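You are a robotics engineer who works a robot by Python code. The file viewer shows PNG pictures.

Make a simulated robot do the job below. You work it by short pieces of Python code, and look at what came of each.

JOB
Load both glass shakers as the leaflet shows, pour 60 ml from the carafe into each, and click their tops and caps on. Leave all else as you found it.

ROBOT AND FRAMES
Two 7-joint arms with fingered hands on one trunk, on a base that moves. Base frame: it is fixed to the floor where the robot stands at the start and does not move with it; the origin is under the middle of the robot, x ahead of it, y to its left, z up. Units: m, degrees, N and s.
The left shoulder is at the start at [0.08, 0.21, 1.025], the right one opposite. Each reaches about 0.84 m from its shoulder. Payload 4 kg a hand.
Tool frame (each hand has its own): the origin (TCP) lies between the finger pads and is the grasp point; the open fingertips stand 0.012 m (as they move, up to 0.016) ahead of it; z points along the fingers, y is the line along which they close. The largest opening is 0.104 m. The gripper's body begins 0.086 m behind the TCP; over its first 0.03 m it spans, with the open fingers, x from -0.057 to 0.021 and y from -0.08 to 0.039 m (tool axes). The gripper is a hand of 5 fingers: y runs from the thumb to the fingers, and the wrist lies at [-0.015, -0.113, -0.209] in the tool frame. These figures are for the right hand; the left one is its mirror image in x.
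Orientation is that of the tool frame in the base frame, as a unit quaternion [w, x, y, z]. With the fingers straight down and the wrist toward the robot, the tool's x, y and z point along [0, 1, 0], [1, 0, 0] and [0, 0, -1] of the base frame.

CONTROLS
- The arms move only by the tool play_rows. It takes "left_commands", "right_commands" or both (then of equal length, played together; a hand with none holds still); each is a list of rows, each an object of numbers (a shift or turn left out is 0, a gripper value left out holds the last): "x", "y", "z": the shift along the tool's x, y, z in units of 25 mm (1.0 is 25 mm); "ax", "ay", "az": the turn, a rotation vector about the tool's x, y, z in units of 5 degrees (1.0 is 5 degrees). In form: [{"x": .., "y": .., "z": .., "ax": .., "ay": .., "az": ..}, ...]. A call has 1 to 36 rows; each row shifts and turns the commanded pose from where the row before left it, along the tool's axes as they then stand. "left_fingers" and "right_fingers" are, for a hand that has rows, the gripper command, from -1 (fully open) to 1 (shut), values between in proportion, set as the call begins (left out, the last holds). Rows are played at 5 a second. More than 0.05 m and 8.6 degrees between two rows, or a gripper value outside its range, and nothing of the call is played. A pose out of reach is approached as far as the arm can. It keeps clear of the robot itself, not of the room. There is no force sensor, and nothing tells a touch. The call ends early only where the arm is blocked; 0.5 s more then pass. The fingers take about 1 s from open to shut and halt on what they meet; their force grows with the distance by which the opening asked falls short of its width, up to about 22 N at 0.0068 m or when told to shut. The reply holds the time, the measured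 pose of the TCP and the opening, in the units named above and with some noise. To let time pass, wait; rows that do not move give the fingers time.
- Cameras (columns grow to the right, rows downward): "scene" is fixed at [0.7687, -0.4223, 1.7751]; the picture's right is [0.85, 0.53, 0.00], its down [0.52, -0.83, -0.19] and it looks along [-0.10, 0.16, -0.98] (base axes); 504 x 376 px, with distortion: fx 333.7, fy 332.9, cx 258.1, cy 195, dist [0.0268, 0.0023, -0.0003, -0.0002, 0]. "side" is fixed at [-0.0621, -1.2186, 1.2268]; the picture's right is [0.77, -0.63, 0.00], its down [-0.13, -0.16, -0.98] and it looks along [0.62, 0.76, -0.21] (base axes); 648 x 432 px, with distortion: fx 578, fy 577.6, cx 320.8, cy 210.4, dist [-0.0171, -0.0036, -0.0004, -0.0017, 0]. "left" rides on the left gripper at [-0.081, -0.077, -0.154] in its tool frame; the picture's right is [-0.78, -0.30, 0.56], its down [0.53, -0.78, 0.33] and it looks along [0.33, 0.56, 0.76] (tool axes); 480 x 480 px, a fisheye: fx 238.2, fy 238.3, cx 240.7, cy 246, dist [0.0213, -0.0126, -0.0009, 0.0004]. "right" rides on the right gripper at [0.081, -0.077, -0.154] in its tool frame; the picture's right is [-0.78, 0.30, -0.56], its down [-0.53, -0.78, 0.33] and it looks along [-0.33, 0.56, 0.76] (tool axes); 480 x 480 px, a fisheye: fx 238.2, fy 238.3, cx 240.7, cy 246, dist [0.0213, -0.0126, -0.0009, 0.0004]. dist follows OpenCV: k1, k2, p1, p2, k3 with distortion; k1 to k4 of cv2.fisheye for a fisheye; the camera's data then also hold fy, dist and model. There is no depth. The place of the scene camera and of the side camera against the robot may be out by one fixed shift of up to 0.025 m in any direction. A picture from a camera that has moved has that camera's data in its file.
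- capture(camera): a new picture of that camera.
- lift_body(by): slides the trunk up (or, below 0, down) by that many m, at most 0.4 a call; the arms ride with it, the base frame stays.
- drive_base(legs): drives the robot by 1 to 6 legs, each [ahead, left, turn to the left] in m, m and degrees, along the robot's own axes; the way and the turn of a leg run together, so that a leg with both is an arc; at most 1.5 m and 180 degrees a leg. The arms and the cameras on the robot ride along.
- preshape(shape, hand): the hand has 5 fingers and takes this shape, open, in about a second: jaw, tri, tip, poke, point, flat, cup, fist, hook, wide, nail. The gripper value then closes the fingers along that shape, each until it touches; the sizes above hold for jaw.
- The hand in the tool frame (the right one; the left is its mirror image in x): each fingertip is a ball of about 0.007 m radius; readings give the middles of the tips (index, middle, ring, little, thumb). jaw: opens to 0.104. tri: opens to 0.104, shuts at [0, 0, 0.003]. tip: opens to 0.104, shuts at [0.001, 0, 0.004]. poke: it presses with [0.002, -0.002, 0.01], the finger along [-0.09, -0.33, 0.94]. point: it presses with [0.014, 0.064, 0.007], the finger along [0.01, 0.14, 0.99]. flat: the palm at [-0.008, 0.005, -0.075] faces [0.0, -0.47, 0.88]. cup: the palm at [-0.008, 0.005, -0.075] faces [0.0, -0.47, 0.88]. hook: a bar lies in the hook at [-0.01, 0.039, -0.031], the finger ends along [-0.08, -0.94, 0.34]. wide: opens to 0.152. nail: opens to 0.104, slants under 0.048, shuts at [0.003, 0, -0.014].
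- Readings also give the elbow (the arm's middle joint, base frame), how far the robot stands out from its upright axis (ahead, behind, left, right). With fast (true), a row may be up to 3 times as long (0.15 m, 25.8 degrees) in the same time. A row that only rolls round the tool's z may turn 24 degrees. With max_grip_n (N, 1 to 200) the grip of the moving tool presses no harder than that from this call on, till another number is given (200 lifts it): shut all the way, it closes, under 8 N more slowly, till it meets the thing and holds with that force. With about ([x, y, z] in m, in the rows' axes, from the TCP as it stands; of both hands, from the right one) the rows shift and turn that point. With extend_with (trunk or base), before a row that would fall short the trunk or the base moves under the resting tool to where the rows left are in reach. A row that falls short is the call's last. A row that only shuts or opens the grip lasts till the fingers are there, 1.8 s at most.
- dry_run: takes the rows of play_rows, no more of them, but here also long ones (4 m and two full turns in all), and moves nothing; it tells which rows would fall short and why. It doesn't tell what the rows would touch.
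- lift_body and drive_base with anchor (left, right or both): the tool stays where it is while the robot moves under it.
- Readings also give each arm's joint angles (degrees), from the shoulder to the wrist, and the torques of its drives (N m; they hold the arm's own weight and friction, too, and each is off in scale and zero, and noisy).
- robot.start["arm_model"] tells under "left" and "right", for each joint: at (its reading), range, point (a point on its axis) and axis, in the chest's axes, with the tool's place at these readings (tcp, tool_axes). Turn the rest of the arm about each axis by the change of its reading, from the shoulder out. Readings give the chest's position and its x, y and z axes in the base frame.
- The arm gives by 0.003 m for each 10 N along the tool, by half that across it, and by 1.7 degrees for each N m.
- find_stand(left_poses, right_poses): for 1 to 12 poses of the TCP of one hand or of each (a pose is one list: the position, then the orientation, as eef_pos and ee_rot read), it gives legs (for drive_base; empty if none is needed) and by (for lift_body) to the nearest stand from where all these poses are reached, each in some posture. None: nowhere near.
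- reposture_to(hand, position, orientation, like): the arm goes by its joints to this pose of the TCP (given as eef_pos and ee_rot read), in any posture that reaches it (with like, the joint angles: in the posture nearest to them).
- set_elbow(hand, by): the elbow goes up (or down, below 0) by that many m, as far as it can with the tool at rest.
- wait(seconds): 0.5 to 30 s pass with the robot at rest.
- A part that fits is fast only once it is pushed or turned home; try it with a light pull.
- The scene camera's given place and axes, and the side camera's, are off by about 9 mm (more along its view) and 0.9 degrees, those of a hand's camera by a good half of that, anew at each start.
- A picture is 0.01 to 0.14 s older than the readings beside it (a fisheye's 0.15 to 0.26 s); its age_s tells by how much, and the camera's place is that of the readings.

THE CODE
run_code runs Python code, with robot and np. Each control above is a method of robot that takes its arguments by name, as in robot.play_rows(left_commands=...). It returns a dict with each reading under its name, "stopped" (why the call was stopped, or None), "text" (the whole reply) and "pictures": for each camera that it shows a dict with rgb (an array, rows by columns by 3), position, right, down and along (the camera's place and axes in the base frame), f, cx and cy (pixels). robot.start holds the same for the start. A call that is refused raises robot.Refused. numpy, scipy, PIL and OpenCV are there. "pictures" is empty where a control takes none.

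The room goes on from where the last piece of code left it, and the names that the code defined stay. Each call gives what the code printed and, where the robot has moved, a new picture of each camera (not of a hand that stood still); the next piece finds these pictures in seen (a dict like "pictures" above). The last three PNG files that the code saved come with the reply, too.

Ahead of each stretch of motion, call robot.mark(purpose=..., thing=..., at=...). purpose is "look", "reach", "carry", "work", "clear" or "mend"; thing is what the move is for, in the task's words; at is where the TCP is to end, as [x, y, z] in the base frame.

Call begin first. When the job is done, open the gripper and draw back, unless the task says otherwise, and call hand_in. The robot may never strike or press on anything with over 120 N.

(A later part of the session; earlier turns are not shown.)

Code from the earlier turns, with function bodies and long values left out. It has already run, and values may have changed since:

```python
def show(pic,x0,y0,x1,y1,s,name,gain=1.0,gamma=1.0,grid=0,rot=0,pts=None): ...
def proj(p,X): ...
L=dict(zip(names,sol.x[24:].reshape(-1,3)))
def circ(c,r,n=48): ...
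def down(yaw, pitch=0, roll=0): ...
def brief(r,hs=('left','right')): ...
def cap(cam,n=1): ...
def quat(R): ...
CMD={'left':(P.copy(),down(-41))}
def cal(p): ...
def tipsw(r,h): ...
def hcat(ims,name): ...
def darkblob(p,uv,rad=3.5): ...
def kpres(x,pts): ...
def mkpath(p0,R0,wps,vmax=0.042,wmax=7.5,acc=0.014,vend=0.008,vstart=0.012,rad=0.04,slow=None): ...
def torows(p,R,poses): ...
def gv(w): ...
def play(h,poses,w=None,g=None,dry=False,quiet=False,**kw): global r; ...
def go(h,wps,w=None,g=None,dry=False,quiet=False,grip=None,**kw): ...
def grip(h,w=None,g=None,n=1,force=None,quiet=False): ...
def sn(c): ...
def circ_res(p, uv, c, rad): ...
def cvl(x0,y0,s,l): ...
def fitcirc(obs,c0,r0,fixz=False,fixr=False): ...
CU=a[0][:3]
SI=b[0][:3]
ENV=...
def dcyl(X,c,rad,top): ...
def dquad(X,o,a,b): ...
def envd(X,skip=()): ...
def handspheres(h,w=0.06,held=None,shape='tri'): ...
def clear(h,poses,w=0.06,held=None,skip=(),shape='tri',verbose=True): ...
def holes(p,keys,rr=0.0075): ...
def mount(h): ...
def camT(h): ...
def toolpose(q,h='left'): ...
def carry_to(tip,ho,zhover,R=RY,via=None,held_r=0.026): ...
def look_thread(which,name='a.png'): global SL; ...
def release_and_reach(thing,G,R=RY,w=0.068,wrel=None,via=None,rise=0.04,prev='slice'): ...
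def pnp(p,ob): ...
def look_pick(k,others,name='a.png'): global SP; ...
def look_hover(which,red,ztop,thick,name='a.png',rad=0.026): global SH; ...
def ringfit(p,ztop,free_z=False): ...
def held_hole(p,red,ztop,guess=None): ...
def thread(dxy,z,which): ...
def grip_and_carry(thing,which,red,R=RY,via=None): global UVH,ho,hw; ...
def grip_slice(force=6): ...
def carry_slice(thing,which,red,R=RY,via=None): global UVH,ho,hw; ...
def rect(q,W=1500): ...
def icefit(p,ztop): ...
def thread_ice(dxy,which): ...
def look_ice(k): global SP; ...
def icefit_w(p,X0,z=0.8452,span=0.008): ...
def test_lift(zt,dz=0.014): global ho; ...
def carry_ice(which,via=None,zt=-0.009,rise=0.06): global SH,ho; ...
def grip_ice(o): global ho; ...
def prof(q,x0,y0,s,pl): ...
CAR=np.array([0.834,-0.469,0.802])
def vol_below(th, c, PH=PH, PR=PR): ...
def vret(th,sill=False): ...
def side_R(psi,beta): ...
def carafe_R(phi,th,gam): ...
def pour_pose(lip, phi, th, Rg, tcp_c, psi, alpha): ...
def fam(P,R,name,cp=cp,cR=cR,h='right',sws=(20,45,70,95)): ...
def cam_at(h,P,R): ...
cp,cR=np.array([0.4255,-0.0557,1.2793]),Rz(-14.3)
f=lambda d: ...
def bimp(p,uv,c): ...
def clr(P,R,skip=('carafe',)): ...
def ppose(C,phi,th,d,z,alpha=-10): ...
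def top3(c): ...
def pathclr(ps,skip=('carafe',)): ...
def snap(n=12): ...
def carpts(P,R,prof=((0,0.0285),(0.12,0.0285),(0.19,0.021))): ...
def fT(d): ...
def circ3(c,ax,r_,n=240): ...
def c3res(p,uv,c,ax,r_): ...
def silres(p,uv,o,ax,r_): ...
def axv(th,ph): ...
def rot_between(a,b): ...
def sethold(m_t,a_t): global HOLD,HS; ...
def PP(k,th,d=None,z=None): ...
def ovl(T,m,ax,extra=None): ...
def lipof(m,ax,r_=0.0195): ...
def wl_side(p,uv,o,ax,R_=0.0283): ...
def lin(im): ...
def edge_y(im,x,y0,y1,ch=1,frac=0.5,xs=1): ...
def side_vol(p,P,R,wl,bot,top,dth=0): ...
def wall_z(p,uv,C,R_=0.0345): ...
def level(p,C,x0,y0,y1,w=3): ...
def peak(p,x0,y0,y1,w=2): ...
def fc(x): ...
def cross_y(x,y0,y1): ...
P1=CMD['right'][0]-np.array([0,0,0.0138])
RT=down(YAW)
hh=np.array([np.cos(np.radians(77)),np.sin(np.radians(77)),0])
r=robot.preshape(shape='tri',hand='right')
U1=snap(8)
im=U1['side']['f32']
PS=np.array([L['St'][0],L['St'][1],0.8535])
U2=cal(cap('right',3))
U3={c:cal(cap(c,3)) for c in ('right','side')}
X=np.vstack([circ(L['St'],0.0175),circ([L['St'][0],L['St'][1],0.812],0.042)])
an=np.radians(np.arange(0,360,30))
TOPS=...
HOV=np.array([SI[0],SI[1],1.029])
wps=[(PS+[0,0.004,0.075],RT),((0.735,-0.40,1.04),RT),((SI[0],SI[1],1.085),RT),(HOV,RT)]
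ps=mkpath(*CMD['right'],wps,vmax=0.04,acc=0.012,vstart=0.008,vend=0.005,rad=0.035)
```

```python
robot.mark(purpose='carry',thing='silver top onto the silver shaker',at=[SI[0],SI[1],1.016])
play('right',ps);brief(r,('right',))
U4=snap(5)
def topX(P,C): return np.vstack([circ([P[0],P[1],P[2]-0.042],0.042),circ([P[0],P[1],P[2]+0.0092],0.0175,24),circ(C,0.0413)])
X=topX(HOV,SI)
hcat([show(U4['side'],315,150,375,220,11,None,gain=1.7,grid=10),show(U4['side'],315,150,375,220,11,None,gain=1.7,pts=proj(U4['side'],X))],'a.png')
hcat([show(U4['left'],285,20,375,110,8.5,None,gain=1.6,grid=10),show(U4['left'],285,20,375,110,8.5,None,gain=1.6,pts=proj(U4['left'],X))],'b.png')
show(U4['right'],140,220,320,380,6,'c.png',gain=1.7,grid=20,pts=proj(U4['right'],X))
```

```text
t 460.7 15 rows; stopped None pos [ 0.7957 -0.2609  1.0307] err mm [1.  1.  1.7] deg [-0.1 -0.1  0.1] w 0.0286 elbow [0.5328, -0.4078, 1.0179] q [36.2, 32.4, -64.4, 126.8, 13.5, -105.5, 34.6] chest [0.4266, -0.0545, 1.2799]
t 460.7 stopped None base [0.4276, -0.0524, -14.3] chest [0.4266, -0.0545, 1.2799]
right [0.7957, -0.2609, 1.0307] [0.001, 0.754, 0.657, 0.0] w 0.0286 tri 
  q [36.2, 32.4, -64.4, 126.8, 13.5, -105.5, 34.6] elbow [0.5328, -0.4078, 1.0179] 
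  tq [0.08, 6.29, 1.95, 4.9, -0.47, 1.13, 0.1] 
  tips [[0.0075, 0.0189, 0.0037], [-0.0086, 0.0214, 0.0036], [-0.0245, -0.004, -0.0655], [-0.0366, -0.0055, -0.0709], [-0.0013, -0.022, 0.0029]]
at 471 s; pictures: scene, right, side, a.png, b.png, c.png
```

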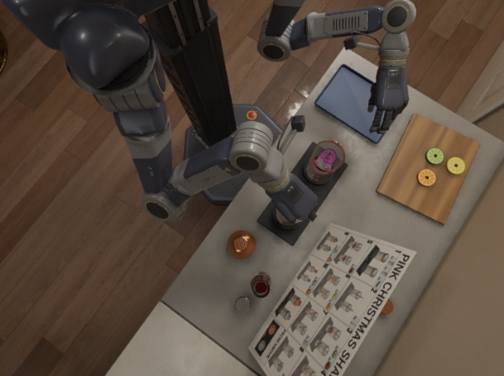

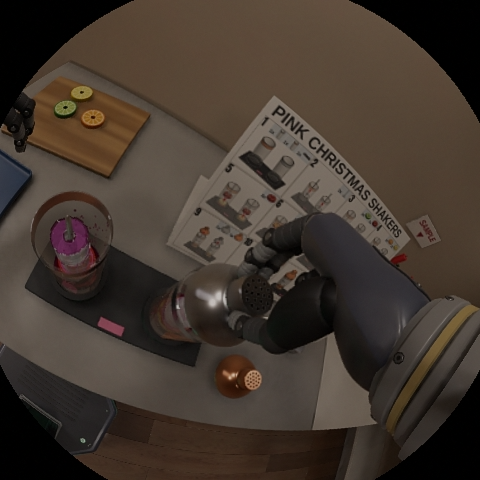

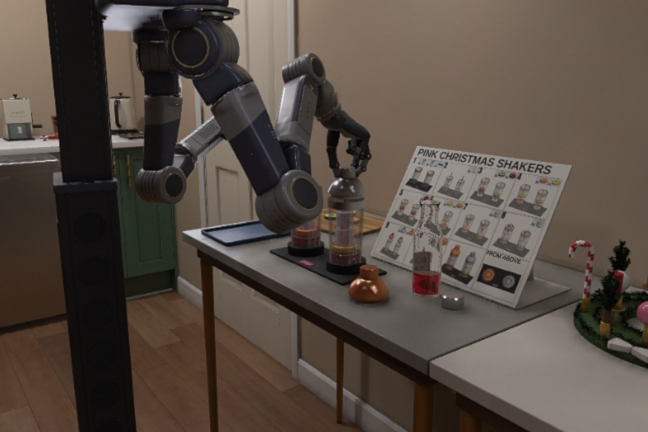

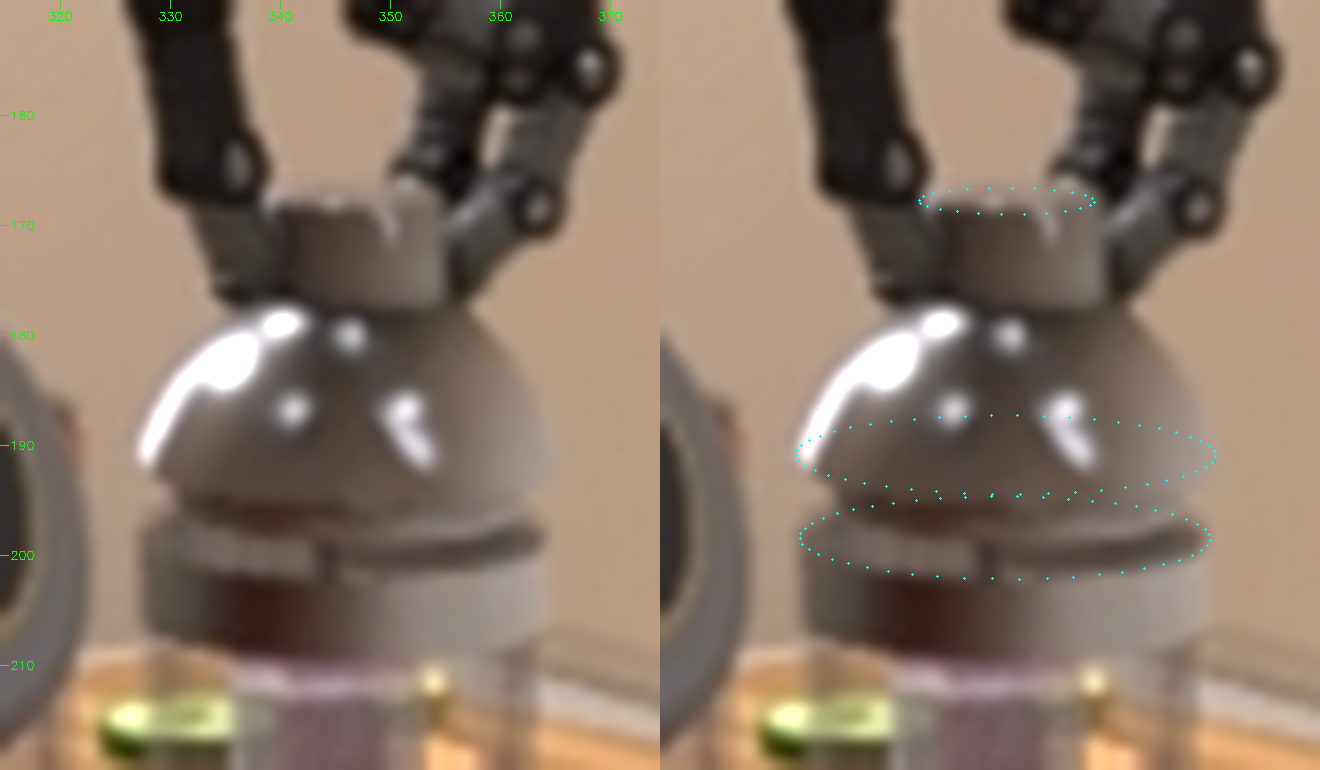

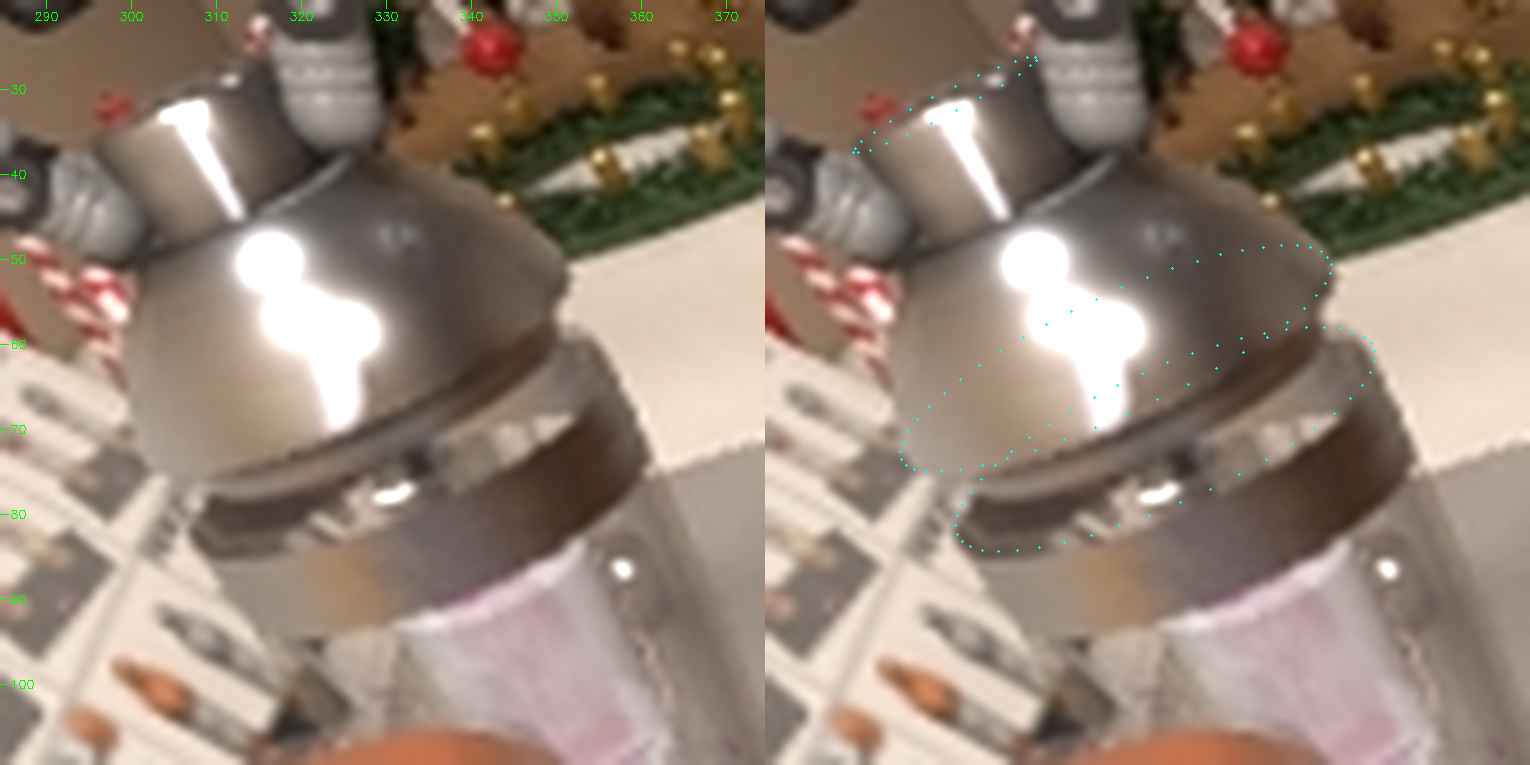

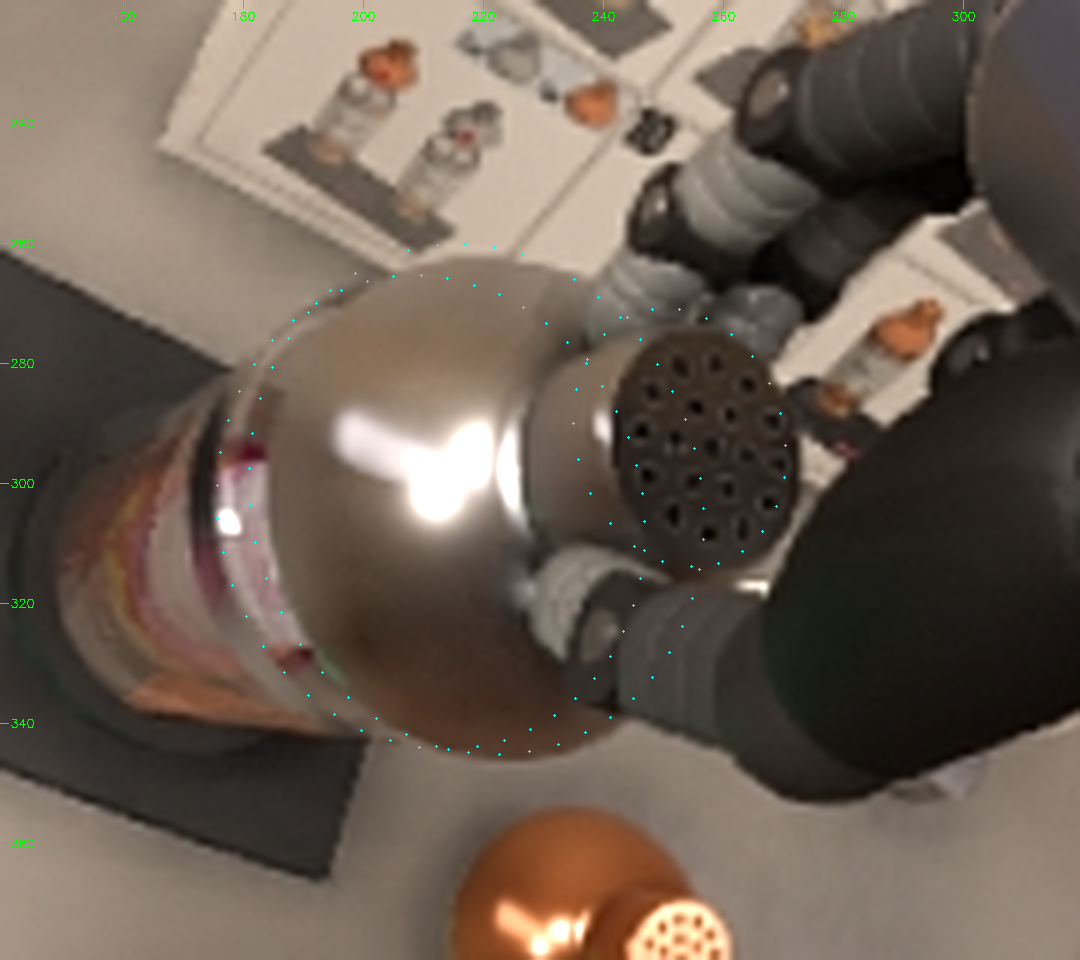

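```python
SEAT=np.array([SI[0],SI[1]+0.0007,1.0135])
robot.mark(purpose='work',thing='press the silver top home',at=(SEAT-[0,0,0.007]).tolist())
ps=[(SEAT+[0,0,dz],RT) for dz in (0.011,0.0065,0.003,0,-0.0025,-0.005,-0.007)]
play('right',ps);brief(r,('right',))
U5={c:cal(cap(c,3)) for c in ('side','left','right')}
def look_si(U,name='a.png'):
    hcat([show(U['side'],315,155,378,280,7,None,gain=1.7,grid=10),show(U['left'],285,25,395,170,6,None,gain=1.6,grid=10)],name)
look_si(U5)
show(U5['right'],140,220,320,380,5,'c.png',gain=1.7,grid=20)
```

```text
t 473.6 7 rows; stopped None pos [ 0.7963 -0.2601  1.0174] err mm [ 1.6  1.1 10.9] deg [ 0.1 -1.5  0.2] w 0.029 elbow [0.5152, -0.3966, 1.0111] q [39.7, 28.0, -68.0, 126.6, 9.5, -101.1, 32.4] chest [0.4237, -0.054, 1.2799]
t 473.6 stopped None base [0.4276, -0.0524, -14.3] chest [0.4237, -0.054, 1.2799]
right [0.7963, -0.2601, 1.0174] [0.008, 0.753, 0.657, 0.01] w 0.029 tri 
  q [39.7, 28.0, -68.0, 126.6, 9.5, -101.1, 32.4] elbow [0.5152, -0.3966, 1.0111] 
  tq [1.41, 1.81, -0.58, -3.44, 0.58, -2.86, -0.27] 
  tips [[0.0082, 0.0192, 0.0025], [-0.0087, 0.0208, 0.0029], [-0.0245, -0.004, -0.0655], [-0.0366, -0.0055, -0.0709], [0.001, -0.0225, 0.0029]]
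at 478 s; pictures: scene, right, side, a.png, c.png
```

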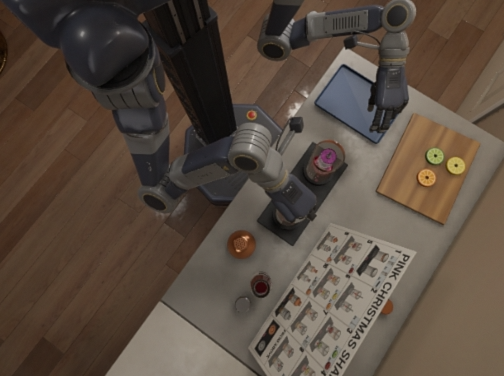

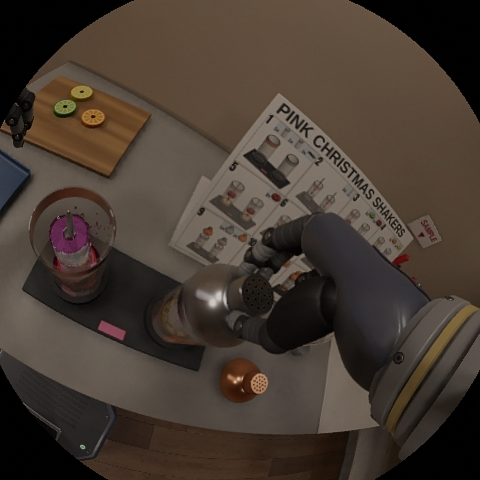

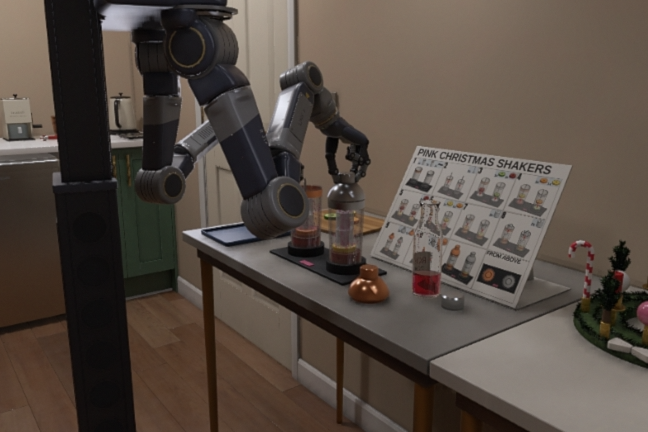

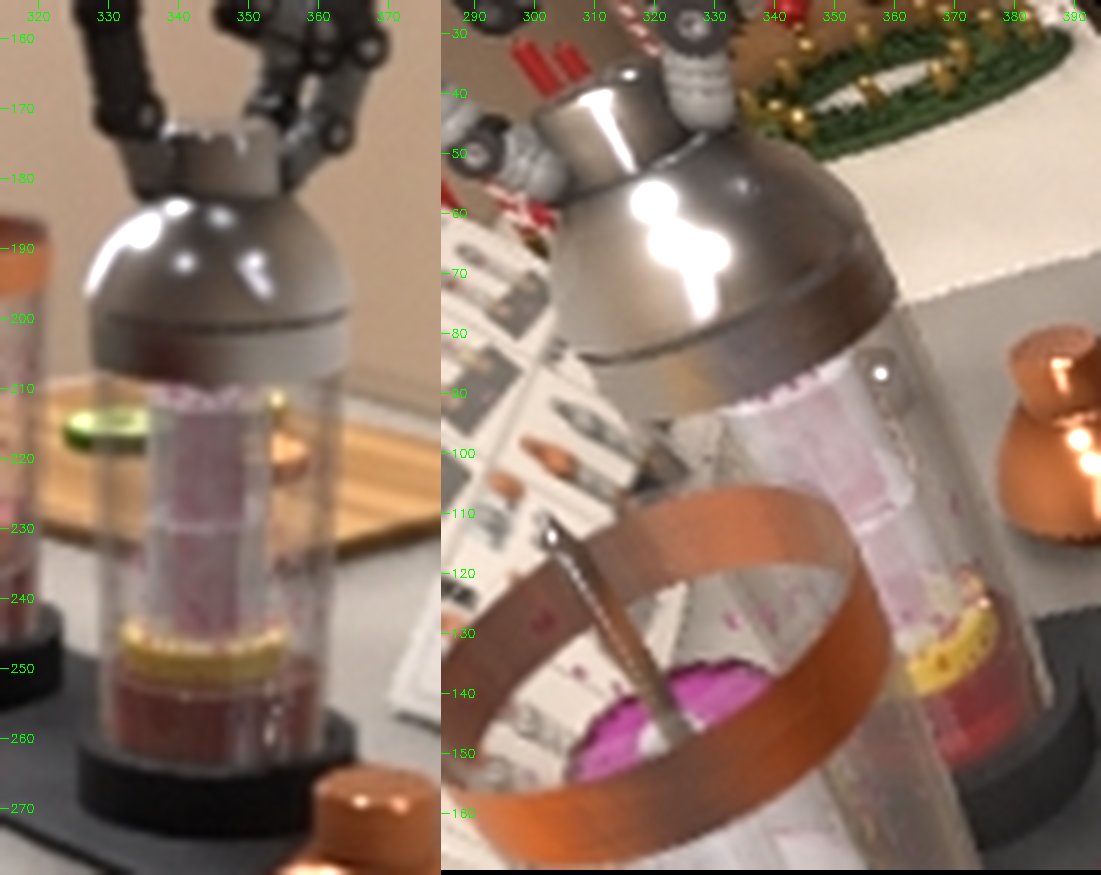

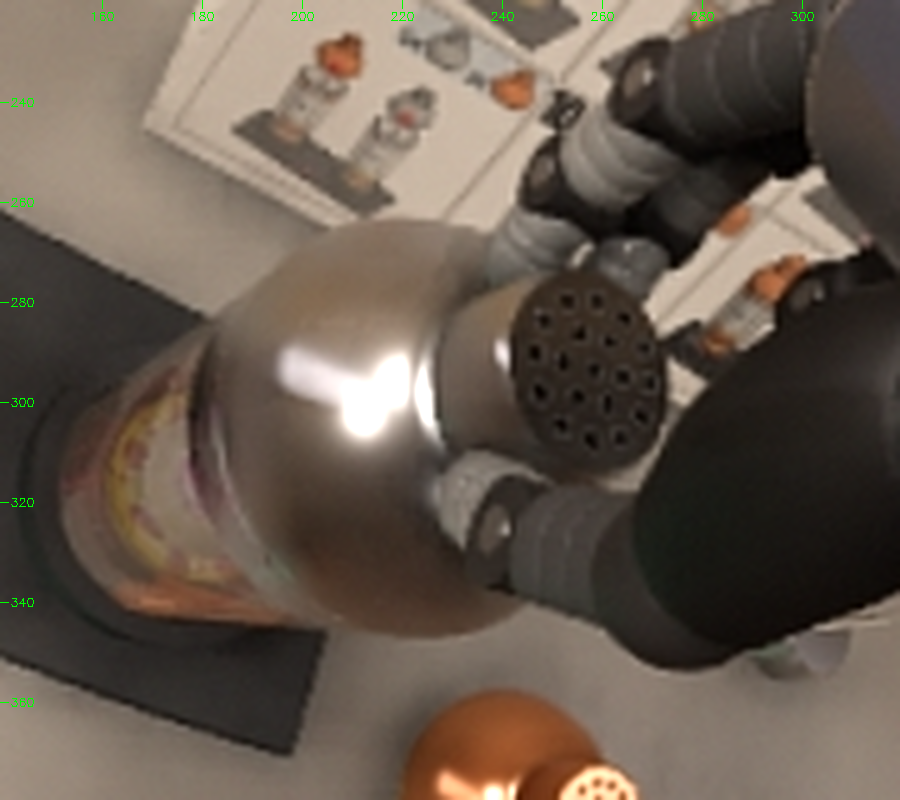

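```python
U5={c:cal(cap(c,8)) for c in ('side','left')}
hcat([show(U['left'],295,45,370,105,10,None,gain=1.9,grid=10) for U in (U4,U5)],'a.png')
hcat([show(U['side'],322,162,370,214,16,None,gain=1.9,grid=5) for U in (U4,U5)],'b.png')
print(np.arange(190,212))
for U in (U4,U5):
    for x in (350,354,358): print(x,np.round(U['side']['f32'][190:212,x,1]).astype(int))
for U in (U4,U5): print(np.round(U['side']['f32'][164:184,344:348,1].mean(1)).astype(int))
```

```text
[190 191 192 193 194 195 196 197 198 199 200 201 202 203 204 205 206 207 208 209 210 211]
350 [54 46 47 49 50 50 48 54 58 51 41 45 56 67 68 67 67 67 67 66 71 85]
354 [ 80  85  70  57  53  54  58  68  68  48  39  48  72  80  80  80  80  80  80  84 102 129]
358 [68 69 70 70 70 68 67 73 64 42 45 59 82 86 85 85 84 84 83 82 86 86]
350 [ 56  93 126 118 104  75  54  47  50  53  53  39  40  63  66  66  66  67  67  67  72  83]
354 [ 54  55  54  56  59  66  71  67  60  58  55  44  57  72  74  75  76  77  77  81 102 132]
358 [70 70 70 70 70 71 72 73 74 74 58 48 73 80 80 80 81 81 80 82 86 88]
[92 92 88 84 76 45 37 38 38 39 40 40 39 32 31 60 79 64 42 34]
[91 91 91 90 90 90 90 87 82 80 64 45 43 43 44 44 44 42 35 29]
at 489 s; pictures: a.png, b.png
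```

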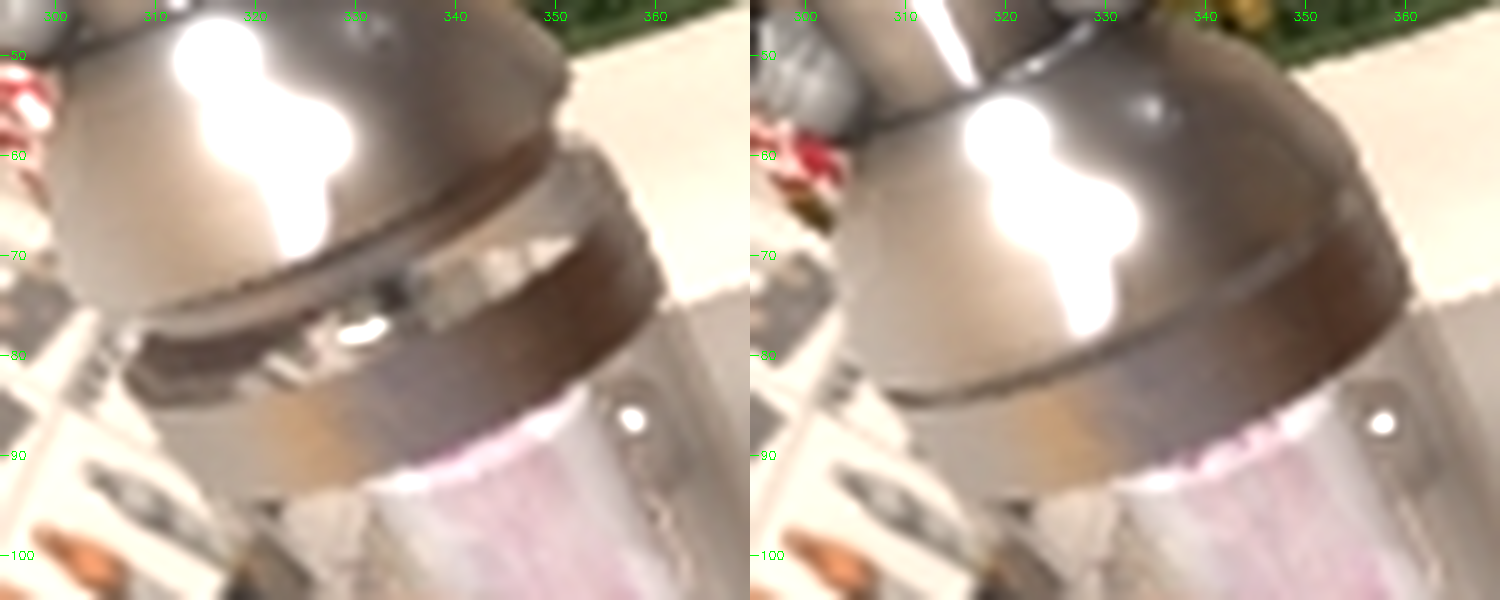

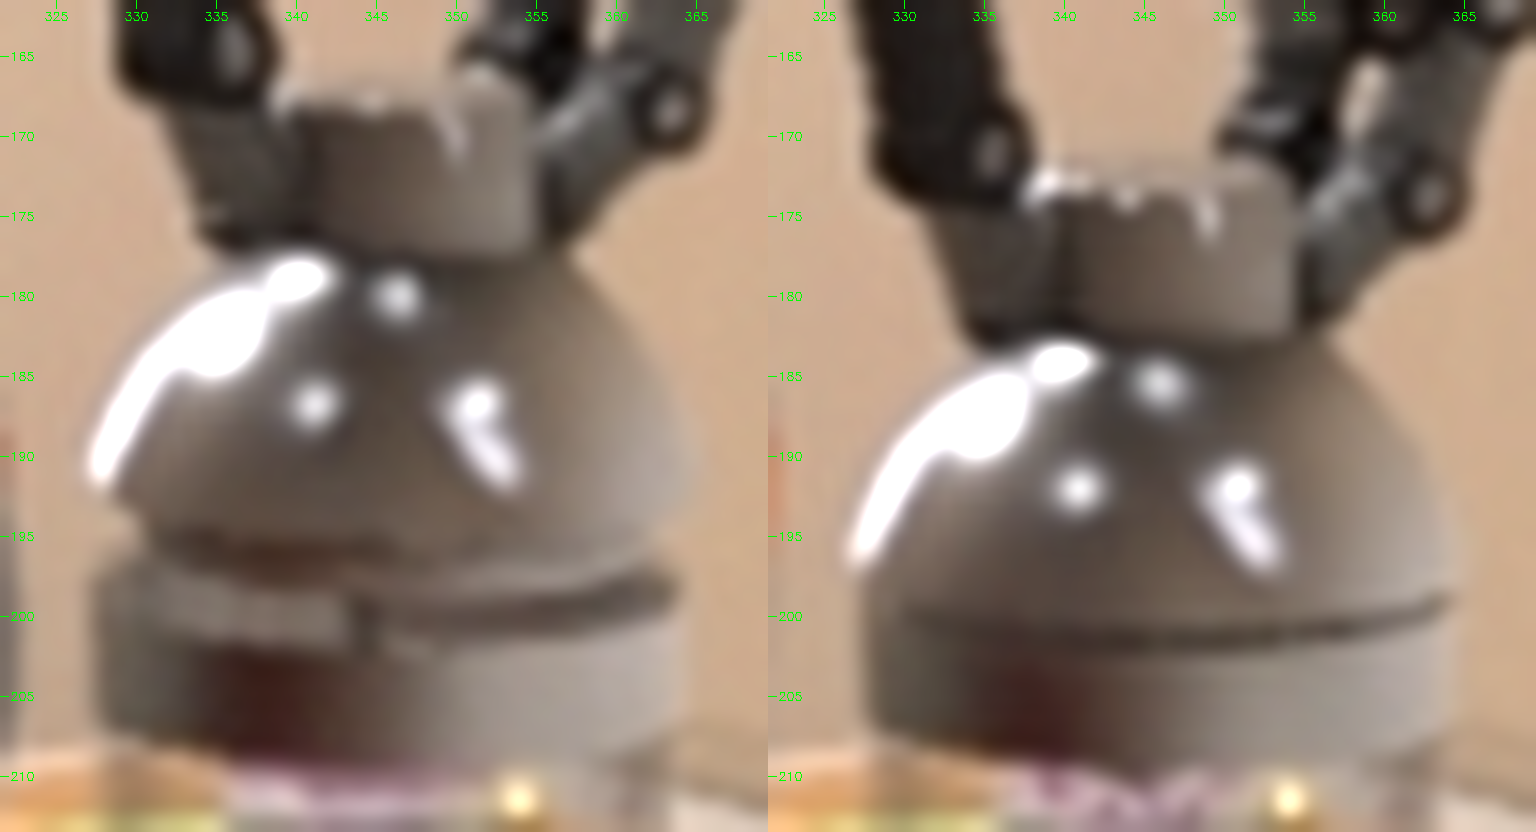

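```python
robot.mark(purpose='work',thing='light pull on the silver top',at=(SEAT+[0,0,0.009]).tolist())
play('right',[(SEAT+[0,0,dz],RT) for dz in (-0.002,0.003,0.0065,0.009)]);brief(r,('right',))
U6={c:cal(cap(c,4)) for c in ('side','left')}
hcat([show(U['side'],315,155,378,280,7,None,gain=1.8,grid=10) for U in (U5,U6)],'a.png')
hcat([show(U['left'],285,25,395,170,6,None,gain=1.7,grid=10) for U in (U5,U6)],'b.png')
for U in (U5,U6): print(np.round(U['side']['f32'][196:214,354,1]).astype(int),np.round(U['side']['f32'][243:258,339:344,1].mean(1)).astype(int))
```

```text
t 490.9 4 rows; stopped None pos [ 0.795  -0.261   1.0221] err mm [ 0.3  0.2 -0.4] deg [-0.  -0.2  0.1] w 0.0271 elbow [0.5227, -0.4038, 1.0194] q [38.0, 30.6, -66.7, 126.5, 11.9, -103.6, 34.1] chest [0.4273, -0.0546, 1.2786]
t 490.9 stopped None base [0.4276, -0.0525, -14.3] chest [0.4273, -0.0546, 1.2786]
right [0.795, -0.261, 1.0221] [0.001, 0.754, 0.657, 0.001] w 0.0271 tri 
  q [38.0, 30.6, -66.7, 126.5, 11.9, -103.6, 34.1] elbow [0.5227, -0.4038, 1.0194] 
  tq [0.01, 7.29, 2.46, 7.38, -0.85, 1.97, 0.17] 
  tips [[0.0092, 0.0187, 0.0032], [-0.0083, 0.0226, 0.0036], [-0.0245, -0.004, -0.0655], [-0.0366, -0.0055, -0.0709], [0.0008, -0.0232, 0.0035]]
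[ 71  67  60  58  55  44  57  72  74  75  76  77  77  81 102 132 131  79] [57 59 66 77 87 75 53 49 47 41 39 35 26 24 25]
[ 71  60  57  56  45  49  70  75  77  78  79  80  80  87 100 118 116  76] [62 69 83 98 83 54 49 48 42 38 37 27 24 25 25]
at 495 s; pictures: scene, right, side, a.png, b.png
```

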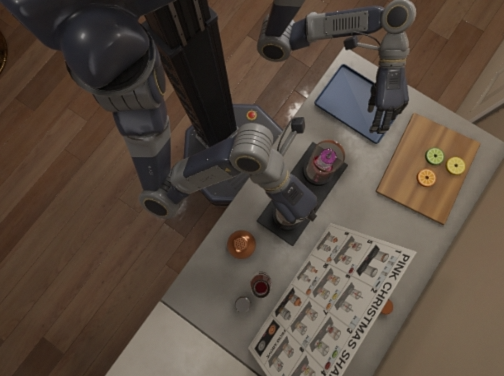

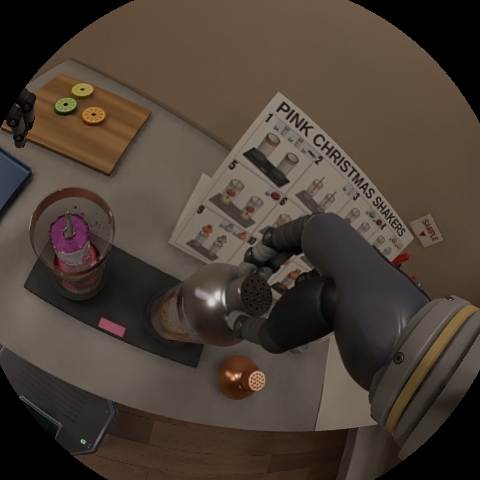

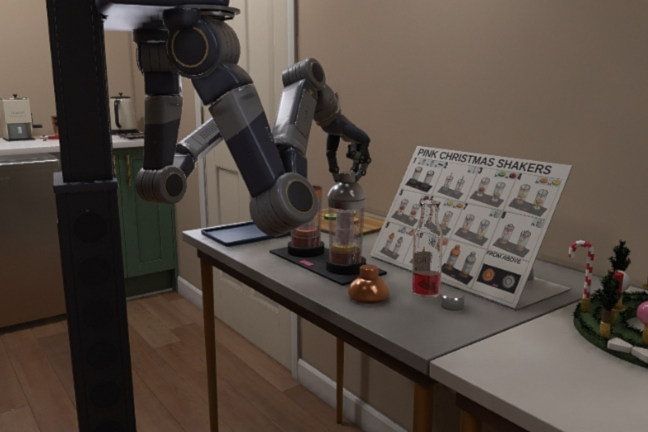

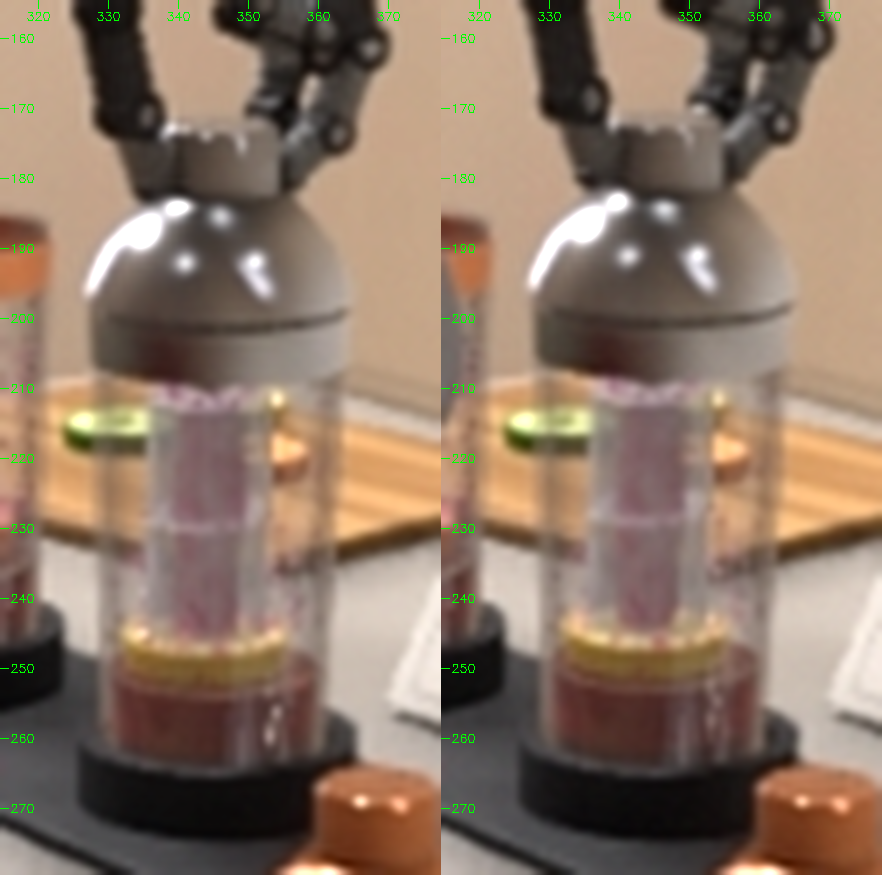

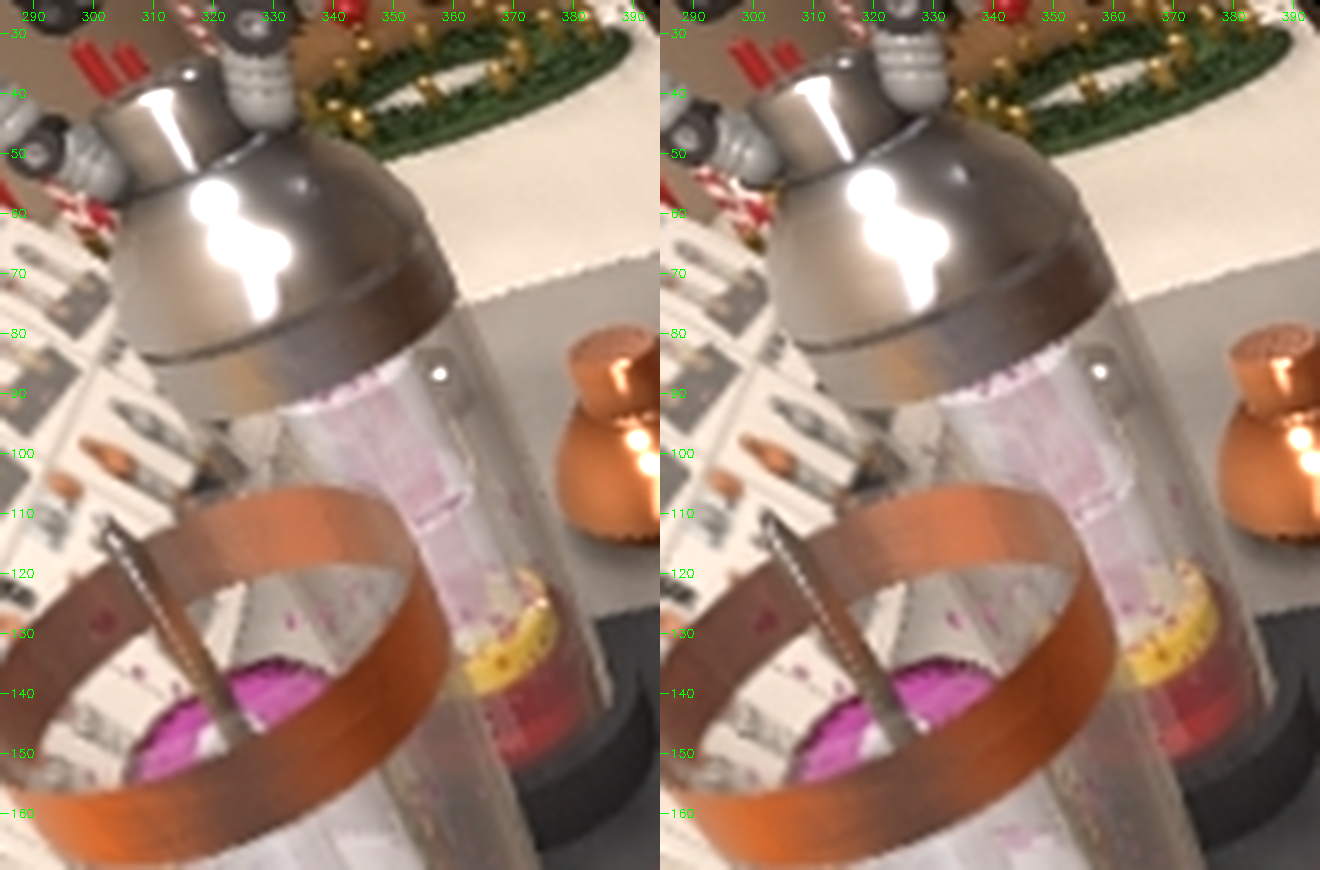

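```python
ENV.pop('St');ENV.pop('sirod');ENV['si']=(SI[:2],0.042,0.995);ENV['sidome']=(SI[:2],0.03,1.005);ENV['sineck']=(SI[:2],0.018,1.028)
robot.mark(purpose='clear',thing='silver shaker with its top',at=(SEAT+[0,0,0.04]).tolist())
play('right',[(SEAT+[0,0,dz],RT) for dz in (0.006,0.0035)],quiet=True)
grip('right',w=0.056)
PC=np.array([L['Ct'][0],L['Ct'][1],0.8532])
wps=[(SEAT+[-0.003,-0.012,0.04],RT),((0.742,-0.385,1.02),RT),((PC[0],PC[1],0.93),RT),(PC,RT)]
ps=mkpath(*CMD['right'],wps,vmax=0.04,acc=0.012,vstart=0.008,vend=0.005,rad=0.035)
c=clear('right',ps[1:],w=0.056,skip=('Ct',));assert c>0.004 and play('right',ps,dry=True)
robot.mark(purpose='reach',thing='copper top',at=PC.tolist())
play('right',ps)
U7={c:cal(cap(c,3)) for c in ('right','side')}
X=np.vstack([circ(L['Ct'],0.0175),circ([L['Ct'][0],L['Ct'][1],0.812],0.042)])
hcat([show(U2,170,230,310,380,5,None,gain=1.6,grid=20),show(U7['right'],170,230,310,380,5,None,gain=1.6,grid=20,pts=proj(U7['right'],X))],'a.png')
show(U7['side'],280,150,420,315,6,'b.png',gain=1.6,grid=10,pts=proj(U7['side'],X))
```

```text
t 499.0 1 rows; stopped None pos [ 0.7947 -0.262   1.0186] err mm [ 0.  -0.8  1.6] deg [0. 0. 0.] w 0.055 elbow [0.5176, -0.4033, 1.0157] q [38.9, 29.6, -67.5, 126.2, 11.1, -102.6, 33.4] chest [0.4255, -0.0539, 1.2794]
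clearance [('sineck', (0.008, 0, 0)), ('sidome', (0.017, 0, 0)), ('si', (0.026, 0, 0)), ('carafe', (0.037, 10, 6))]
12 rows: every row is in reach
t 502.6 12 rows; stopped None pos [ 0.7268 -0.4069  0.8527] err mm [ 0.2  1.9 -0.5] deg [-0.  -0.2  0. ] w 0.0555 elbow [0.46, -0.1513, 1.0073] q [87.2, -21.9, -47.5, 112.4, 13.1, -73.4, -53.2] chest [0.4263, -0.0544, 1.279]
at 506 s; pictures: scene, right, side, a.png, b.png
```

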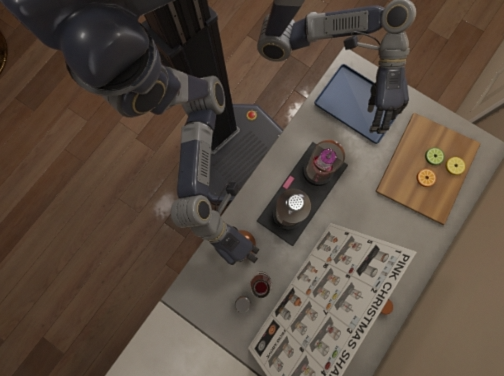

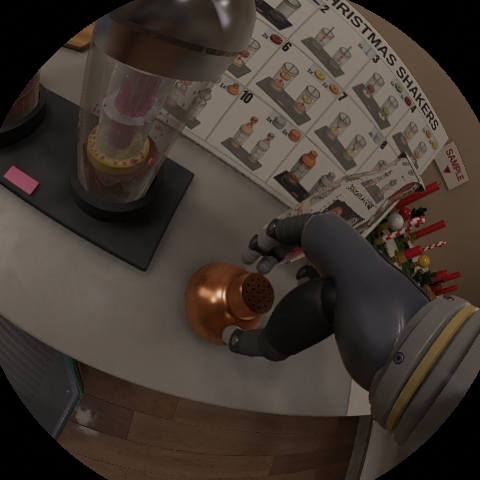

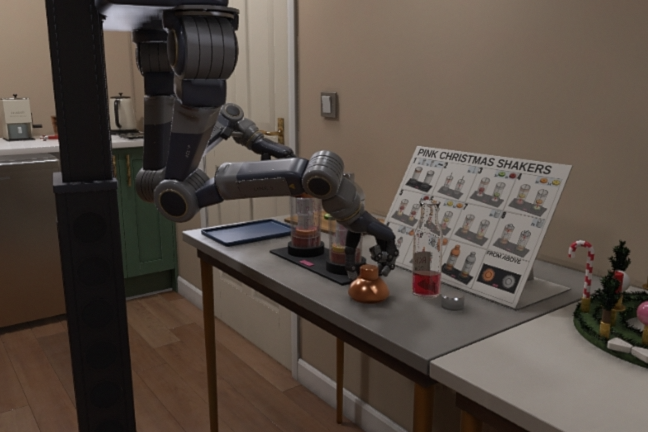

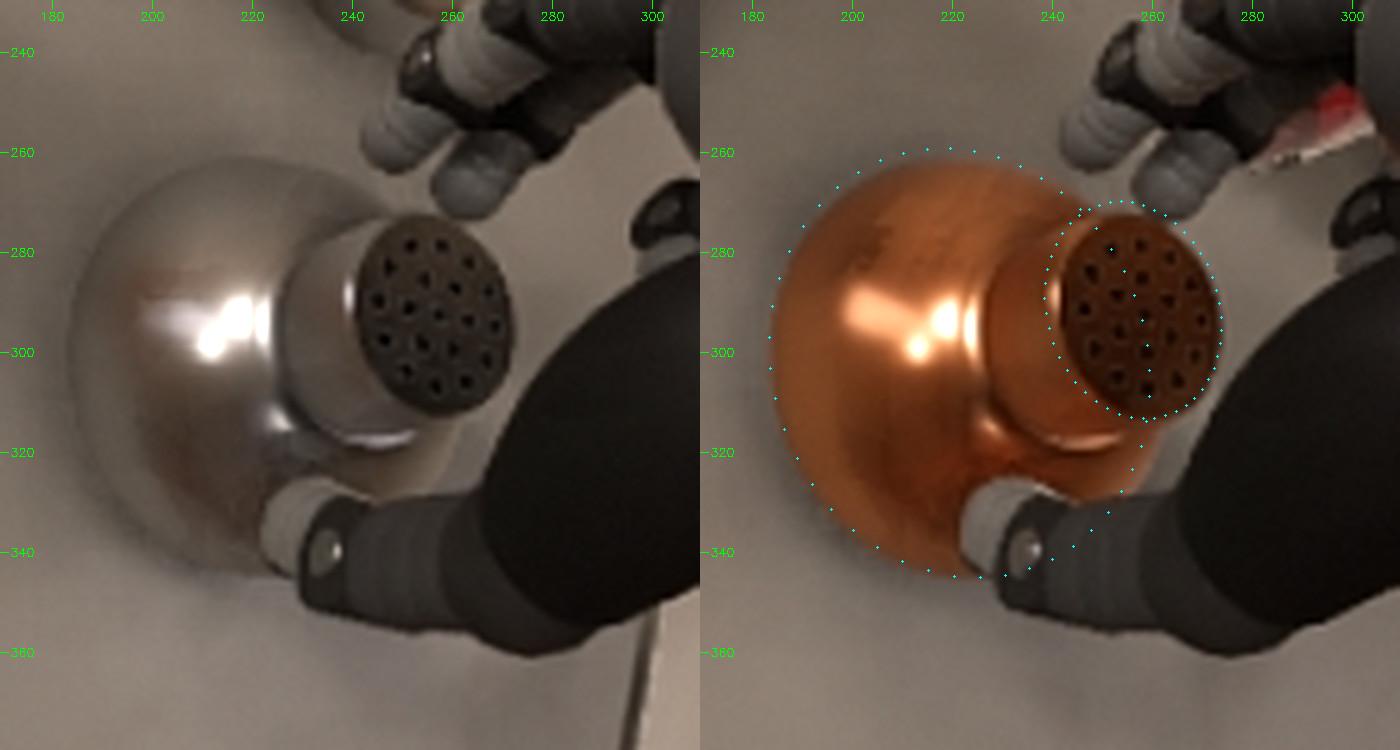

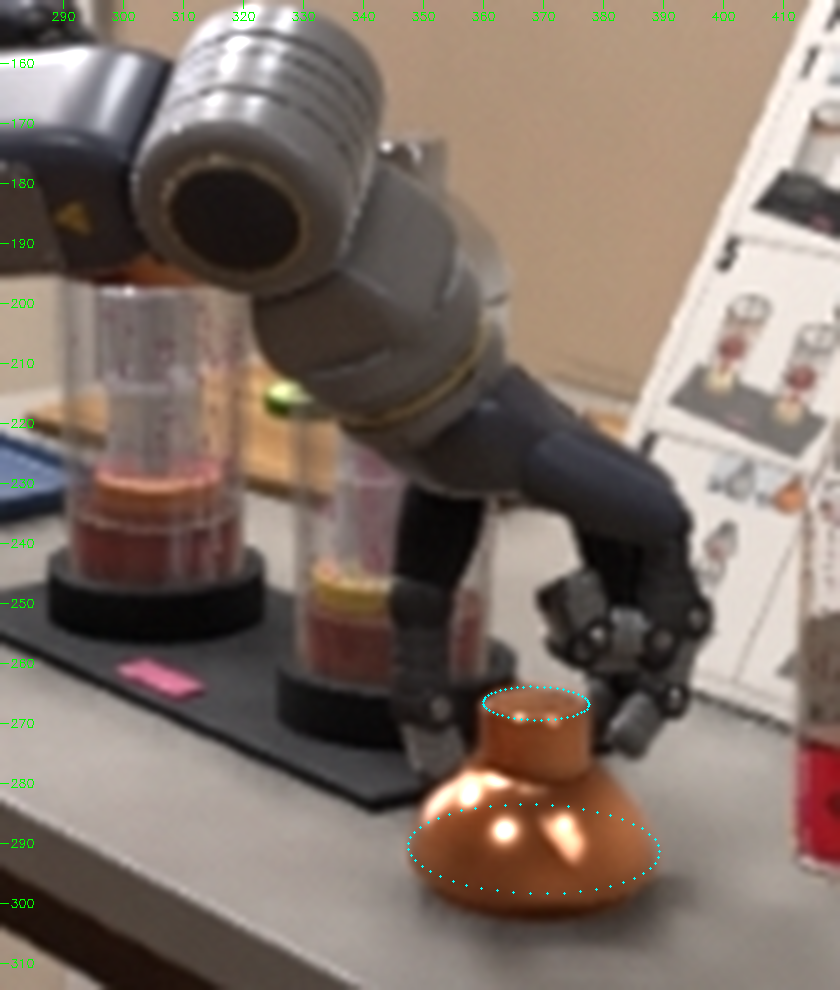

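```python
grip('right',w=0.024,force=16)
ENV.pop('Ct')
for yaw in (5,20):
    RC2=down(yaw);HOVC=np.array([CU[0],CU[1]+0.0003,1.0285])
    wps=[(PC+[-0.003,0.004,0.08],RT),((0.708,-0.29,1.075),down((yaw-8)/2-3)),((CU[0]-0.004,CU[1]-0.006,1.085),RC2),(HOVC,RC2)]
    ps=mkpath(*CMD['right'],wps,vmax=0.04,acc=0.012,vstart=0.008,vend=0.005,rad=0.035)
    clear('right',ps[:-2],w=0.03,held=TOPS,skip=('table',));play('right',ps,dry=True)
    fam(HOVC,RC2,'yaw%d'%yaw,cp,cR)
print(np.round([p_[0] for p_ in ps],3))
```

```text
t 510.4 1 rows; stopped None pos [ 0.7263 -0.4081  0.8529] err mm [-0.3  0.7 -0.3] deg [-0.2 -0.2  0. ] w 0.0324 elbow [0.46, -0.1513, 1.0073] q [87.1, -22.0, -47.4, 112.5, 13.1, -73.4, -53.2] chest [0.4264, -0.0543, 1.279]
clearance [('sineck', (0.007, 9, 30)), ('si', (0.015, 6, 28)), ('sidome', (0.019, 8, 29)), ('curod', (0.022, 14, 27))]
17 rows: every row is in reach
yaw5
    sw20 [-12, 30, -42, 115, -1, -107, 35] m8 el [ 0.59 -0.3   1.01] wr [ 0.69 -0.13  1.24]
    sw45 [7, 48, -70, 115, 19, -104, 57] m11 el [ 0.65 -0.37  1.07] wr [ 0.69 -0.13  1.24]
    sw70 [12, 69, -86, 115, 35, -94, 76] m21 el [ 0.69 -0.42  1.17] wr [ 0.69 -0.13  1.24]
    sw95 [11, 90, -100, 115, 48, -80, 91] m32 el [ 0.71 -0.42  1.28] wr [ 0.69 -0.13  1.24]
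clearance [('sineck', (0.006, 9, 30)), ('si', (0.015, 6, 28)), ('sidome', (0.018, 8, 29)), ('curod', (0.022, 14, 27))]
17 rows: every row is in reach
yaw20
    sw20 [-5, 30, -43, 116, 11, -102, 21] m13 el [ 0.58 -0.31  1.01] wr [ 0.7  -0.15  1.24]
    sw45 [14, 48, -71, 116, 27, -95, 41] m20 el [ 0.63 -0.4   1.07] wr [ 0.7  -0.15  1.24]
    sw70 [19, 68, -87, 116, 40, -83, 59] m31 el [ 0.67 -0.44  1.17] wr [ 0.7  -0.15  1.24]
    sw95 [17, 90, -100, 116, 49, -68, 75] m31 el [ 0.69 -0.45  1.28] wr [ 0.7  -0.15  1.24]
[[ 0.726 -0.408  0.866]
 [ 0.725 -0.407  0.891]
 [ 0.724 -0.402  0.924]
 [ 0.721 -0.385  0.957]
 [ 0.718 -0.361  0.987]
 [ 0.714 -0.337  1.017]
 [ 0.711 -0.313  1.046]
 [ 0.713 -0.287  1.069]
 [ 0.726 -0.255  1.077]
 [ 0.743 -0.22   1.079]
 [ 0.76  -0.186  1.081]
 [ 0.777 -0.152  1.083]
 [ 0.792 -0.122  1.083]
 [ 0.8   -0.107  1.07 ]
 [ 0.802 -0.103  1.051]
 [ 0.803 -0.102  1.037]
 [ 0.804 -0.101  1.028]]
at 512 s; pictures: scene, right, side
```

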